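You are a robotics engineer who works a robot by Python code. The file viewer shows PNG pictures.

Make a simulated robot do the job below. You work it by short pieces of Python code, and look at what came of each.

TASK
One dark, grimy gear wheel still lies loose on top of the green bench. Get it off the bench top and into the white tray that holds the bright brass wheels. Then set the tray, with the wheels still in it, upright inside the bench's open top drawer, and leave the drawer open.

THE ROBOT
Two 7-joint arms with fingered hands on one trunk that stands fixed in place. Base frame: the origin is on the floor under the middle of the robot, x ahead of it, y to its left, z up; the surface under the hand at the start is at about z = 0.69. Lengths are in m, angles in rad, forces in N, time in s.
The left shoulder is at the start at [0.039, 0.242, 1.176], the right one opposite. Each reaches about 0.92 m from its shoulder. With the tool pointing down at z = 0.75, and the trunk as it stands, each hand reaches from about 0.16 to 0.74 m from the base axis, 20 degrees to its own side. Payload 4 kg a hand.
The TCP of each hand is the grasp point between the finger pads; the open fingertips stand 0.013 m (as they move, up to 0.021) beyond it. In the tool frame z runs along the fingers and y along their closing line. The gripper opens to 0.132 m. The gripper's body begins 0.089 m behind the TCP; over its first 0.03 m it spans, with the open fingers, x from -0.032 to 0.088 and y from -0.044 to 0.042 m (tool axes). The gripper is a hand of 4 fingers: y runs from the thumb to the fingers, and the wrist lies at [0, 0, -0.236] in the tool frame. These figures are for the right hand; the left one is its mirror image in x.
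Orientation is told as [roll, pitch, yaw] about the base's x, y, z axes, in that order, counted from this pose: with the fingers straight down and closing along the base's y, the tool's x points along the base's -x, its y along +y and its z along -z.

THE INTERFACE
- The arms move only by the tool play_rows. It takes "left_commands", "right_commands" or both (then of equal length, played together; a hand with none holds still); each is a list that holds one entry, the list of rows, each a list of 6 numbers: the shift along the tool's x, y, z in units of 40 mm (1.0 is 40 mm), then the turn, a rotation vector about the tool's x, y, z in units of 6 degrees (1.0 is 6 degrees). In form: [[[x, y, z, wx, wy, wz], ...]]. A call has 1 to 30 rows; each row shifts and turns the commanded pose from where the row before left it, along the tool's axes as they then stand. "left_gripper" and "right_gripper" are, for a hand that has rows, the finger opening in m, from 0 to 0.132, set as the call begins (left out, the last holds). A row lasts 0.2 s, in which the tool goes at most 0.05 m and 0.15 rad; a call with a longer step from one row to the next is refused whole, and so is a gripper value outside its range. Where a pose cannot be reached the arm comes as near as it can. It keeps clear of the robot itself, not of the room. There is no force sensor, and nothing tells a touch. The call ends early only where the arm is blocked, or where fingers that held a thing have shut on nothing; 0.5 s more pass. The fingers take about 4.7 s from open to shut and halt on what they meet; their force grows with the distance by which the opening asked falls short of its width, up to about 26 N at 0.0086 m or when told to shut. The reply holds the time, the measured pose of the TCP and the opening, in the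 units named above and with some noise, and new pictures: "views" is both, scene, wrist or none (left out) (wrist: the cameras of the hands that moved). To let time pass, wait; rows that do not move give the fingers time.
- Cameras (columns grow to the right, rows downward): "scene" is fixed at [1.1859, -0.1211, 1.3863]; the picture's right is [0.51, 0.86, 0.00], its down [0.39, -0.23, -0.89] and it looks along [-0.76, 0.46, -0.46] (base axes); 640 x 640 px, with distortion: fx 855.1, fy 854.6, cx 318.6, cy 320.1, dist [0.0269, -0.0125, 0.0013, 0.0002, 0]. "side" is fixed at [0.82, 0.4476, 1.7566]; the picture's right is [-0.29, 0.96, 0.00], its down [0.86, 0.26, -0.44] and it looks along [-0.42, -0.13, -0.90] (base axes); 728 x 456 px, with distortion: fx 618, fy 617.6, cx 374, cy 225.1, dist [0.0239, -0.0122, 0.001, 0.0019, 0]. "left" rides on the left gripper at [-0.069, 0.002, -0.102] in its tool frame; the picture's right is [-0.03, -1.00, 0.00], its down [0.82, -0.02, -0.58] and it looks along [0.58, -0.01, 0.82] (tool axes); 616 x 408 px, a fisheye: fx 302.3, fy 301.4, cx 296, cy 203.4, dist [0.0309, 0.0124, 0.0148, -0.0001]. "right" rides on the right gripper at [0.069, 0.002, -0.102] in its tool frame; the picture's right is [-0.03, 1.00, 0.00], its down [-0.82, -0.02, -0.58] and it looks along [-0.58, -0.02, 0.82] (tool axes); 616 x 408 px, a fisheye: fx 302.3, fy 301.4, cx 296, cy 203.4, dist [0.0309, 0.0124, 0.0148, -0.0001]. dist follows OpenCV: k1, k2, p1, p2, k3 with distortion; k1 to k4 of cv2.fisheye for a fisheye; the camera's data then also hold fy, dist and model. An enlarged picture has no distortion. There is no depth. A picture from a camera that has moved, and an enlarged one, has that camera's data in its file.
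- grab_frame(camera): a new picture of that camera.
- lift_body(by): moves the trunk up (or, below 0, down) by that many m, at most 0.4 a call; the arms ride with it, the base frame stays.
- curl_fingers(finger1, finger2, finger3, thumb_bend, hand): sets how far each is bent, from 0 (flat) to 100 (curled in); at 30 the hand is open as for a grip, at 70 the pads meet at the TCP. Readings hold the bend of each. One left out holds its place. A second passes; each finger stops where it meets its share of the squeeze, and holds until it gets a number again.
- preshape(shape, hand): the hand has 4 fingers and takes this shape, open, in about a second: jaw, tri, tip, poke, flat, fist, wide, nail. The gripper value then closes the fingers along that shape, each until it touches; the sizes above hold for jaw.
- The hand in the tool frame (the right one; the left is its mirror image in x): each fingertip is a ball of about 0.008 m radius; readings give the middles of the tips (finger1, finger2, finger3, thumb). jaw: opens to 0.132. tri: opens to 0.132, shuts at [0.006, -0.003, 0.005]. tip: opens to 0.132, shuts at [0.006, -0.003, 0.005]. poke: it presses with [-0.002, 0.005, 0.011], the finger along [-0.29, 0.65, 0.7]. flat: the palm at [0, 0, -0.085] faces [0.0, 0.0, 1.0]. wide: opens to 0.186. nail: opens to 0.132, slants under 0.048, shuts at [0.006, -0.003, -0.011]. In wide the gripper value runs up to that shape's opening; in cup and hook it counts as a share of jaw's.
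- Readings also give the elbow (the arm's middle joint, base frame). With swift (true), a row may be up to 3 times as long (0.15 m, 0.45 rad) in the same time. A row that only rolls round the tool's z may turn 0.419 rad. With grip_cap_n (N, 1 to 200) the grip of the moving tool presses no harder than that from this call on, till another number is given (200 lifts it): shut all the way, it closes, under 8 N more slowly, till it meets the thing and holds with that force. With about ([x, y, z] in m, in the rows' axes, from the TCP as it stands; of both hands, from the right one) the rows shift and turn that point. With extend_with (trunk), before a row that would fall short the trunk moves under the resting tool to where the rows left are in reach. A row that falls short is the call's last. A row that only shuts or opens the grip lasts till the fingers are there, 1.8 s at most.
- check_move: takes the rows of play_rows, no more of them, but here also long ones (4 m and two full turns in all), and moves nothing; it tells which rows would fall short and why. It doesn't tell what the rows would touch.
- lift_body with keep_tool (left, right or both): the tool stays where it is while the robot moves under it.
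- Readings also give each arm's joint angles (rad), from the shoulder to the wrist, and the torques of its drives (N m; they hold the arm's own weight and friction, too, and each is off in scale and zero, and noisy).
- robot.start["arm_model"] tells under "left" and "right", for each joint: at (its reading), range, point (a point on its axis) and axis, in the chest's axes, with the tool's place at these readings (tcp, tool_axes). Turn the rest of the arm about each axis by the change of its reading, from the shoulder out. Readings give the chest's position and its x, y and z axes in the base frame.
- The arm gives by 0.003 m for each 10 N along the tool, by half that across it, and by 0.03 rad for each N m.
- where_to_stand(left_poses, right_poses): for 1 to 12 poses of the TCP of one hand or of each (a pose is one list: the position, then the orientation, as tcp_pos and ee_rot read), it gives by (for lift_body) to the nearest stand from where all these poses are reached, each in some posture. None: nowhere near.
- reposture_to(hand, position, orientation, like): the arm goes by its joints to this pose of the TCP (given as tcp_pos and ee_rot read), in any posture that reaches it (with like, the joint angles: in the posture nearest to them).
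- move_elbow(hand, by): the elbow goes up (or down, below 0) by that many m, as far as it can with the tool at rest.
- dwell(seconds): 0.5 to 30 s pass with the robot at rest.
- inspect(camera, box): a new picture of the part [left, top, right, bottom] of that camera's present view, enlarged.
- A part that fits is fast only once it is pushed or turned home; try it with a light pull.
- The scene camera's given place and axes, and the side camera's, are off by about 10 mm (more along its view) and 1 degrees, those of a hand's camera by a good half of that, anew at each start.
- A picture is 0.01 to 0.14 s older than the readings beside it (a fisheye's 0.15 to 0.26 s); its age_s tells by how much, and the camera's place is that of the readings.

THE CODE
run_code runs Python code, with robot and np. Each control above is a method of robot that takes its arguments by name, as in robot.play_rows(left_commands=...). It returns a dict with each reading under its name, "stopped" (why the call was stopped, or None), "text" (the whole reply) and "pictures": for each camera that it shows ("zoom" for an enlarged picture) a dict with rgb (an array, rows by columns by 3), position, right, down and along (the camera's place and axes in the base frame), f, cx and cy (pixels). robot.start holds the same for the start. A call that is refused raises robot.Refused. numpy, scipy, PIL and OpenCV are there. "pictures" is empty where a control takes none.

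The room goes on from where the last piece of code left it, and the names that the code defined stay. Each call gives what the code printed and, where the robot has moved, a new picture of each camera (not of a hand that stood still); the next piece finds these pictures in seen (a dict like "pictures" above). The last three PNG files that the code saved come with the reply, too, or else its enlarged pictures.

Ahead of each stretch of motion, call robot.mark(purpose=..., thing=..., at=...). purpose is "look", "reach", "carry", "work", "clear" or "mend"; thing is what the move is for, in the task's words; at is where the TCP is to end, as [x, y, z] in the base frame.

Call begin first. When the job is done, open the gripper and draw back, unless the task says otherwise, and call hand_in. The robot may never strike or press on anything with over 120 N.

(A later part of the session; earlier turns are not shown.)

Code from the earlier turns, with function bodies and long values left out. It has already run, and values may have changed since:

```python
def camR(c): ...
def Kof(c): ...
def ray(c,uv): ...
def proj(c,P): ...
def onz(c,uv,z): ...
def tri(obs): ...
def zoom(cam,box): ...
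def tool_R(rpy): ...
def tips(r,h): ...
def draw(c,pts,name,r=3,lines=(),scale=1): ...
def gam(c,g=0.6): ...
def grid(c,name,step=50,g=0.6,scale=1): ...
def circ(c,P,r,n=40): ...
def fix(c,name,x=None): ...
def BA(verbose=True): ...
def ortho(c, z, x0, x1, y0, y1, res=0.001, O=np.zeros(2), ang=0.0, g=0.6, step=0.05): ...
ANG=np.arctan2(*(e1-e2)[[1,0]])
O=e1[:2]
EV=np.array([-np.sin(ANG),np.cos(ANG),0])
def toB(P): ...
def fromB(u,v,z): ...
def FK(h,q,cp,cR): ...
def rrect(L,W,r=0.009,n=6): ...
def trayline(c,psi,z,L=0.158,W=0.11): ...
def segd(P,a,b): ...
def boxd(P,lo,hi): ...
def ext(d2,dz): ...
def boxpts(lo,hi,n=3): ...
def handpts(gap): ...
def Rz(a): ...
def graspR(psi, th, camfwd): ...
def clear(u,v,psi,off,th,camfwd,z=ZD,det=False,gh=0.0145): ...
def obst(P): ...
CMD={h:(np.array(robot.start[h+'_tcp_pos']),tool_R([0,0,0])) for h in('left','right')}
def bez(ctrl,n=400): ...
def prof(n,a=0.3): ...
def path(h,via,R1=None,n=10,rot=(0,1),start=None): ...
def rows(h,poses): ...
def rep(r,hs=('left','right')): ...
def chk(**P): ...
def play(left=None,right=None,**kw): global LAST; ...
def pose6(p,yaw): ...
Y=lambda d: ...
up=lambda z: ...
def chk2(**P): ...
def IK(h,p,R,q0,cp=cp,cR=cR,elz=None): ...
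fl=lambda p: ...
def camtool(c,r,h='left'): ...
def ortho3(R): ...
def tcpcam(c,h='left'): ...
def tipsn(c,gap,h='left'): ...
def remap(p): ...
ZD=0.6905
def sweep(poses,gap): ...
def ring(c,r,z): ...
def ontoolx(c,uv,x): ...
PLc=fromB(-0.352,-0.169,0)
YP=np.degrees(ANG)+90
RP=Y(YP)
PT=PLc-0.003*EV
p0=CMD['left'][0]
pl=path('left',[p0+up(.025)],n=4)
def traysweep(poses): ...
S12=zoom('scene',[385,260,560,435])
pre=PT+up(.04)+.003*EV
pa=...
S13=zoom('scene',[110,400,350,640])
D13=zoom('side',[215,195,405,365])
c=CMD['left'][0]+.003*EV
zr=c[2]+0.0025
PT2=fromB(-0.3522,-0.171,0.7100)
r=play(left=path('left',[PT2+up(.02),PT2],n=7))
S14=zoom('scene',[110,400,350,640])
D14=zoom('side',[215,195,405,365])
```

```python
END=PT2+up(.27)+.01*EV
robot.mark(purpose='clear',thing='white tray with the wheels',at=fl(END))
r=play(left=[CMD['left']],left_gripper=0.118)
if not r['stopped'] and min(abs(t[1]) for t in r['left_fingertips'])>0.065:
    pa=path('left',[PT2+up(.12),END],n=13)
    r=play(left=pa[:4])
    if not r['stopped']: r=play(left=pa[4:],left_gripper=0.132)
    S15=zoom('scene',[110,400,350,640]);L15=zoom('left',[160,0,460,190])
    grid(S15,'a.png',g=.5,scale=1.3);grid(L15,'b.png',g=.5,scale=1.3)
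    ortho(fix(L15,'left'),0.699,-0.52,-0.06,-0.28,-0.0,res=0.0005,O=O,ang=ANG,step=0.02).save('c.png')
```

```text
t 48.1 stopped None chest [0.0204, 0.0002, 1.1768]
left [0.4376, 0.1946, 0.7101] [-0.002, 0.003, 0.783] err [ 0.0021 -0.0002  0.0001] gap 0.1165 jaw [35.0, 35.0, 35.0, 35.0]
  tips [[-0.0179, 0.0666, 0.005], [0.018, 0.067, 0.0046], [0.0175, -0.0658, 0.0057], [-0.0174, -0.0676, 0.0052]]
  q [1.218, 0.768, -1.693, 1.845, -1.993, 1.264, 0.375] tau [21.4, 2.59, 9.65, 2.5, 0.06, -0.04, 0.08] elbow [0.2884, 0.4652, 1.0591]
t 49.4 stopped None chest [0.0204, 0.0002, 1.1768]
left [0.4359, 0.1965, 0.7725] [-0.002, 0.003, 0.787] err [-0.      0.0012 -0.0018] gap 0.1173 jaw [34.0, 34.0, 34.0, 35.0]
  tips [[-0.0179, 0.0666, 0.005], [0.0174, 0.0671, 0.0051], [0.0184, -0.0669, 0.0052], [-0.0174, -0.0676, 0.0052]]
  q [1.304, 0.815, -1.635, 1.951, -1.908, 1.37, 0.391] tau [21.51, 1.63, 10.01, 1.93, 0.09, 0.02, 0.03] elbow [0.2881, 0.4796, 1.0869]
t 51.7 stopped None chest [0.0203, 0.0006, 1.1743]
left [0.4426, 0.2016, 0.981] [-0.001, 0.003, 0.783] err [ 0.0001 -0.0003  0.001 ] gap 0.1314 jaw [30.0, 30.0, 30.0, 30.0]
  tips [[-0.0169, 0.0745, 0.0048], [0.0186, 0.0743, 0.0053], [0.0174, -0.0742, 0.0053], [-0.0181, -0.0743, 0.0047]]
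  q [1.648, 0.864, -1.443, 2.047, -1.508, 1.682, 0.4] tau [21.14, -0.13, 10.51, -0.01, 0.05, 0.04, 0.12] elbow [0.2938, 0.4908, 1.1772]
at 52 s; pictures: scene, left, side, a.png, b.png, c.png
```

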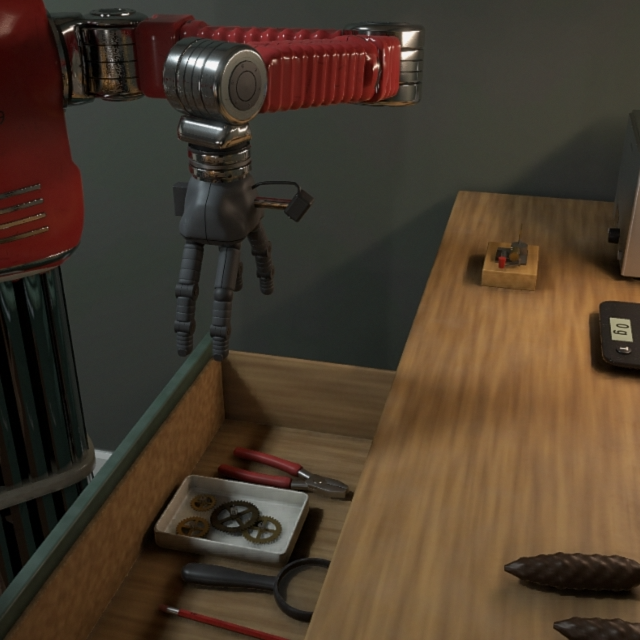

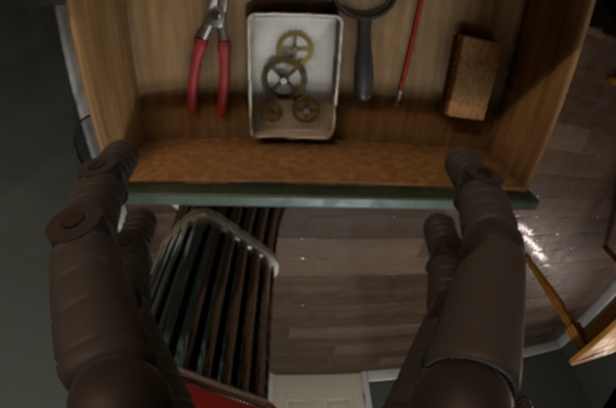

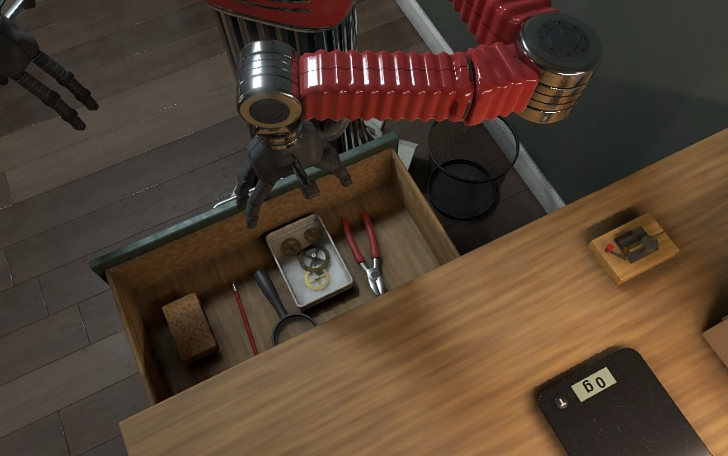

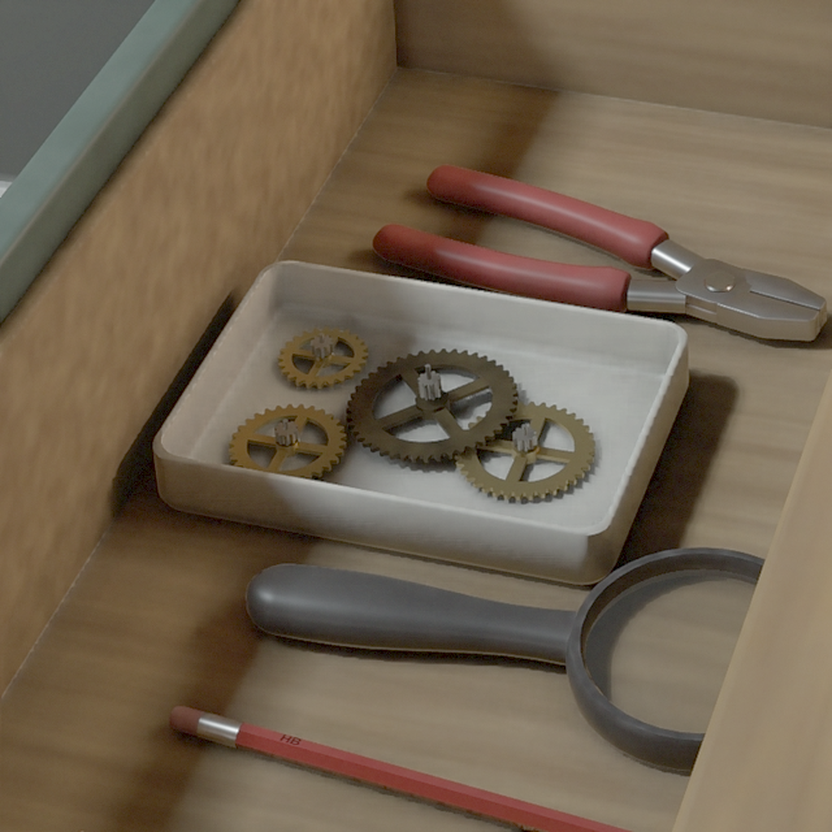

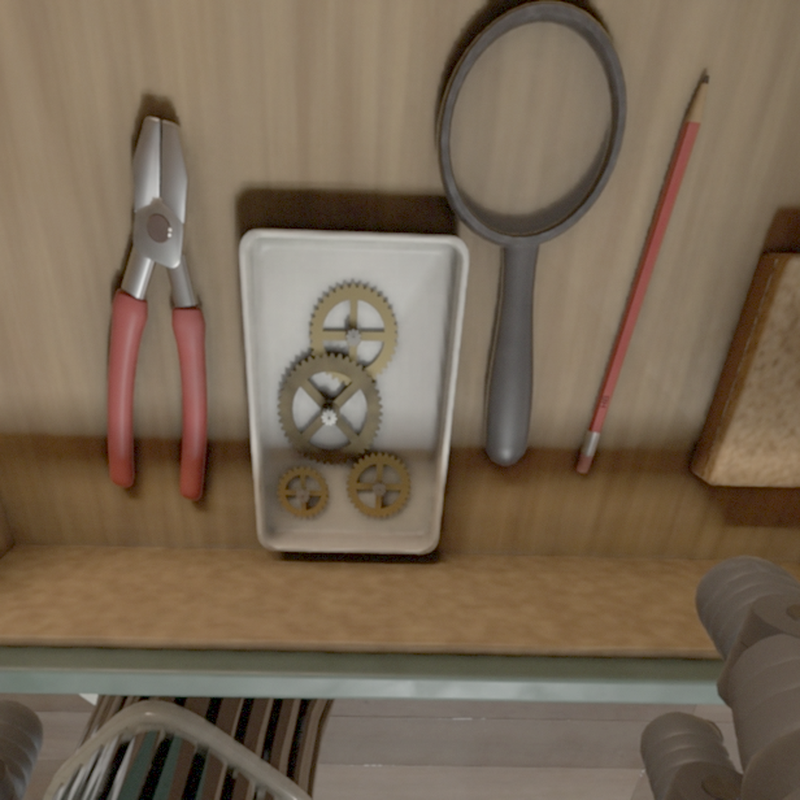

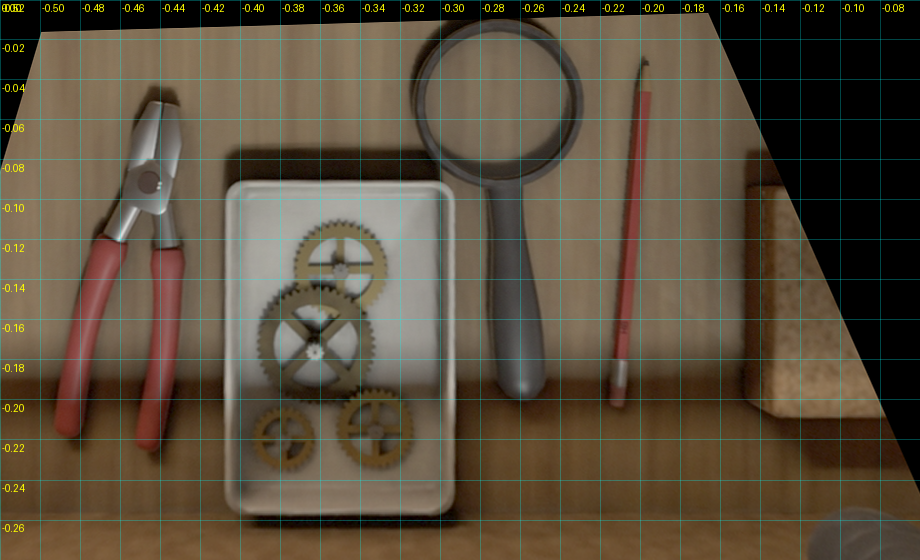

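Request:
hand_in()

```text
Handed in.
```

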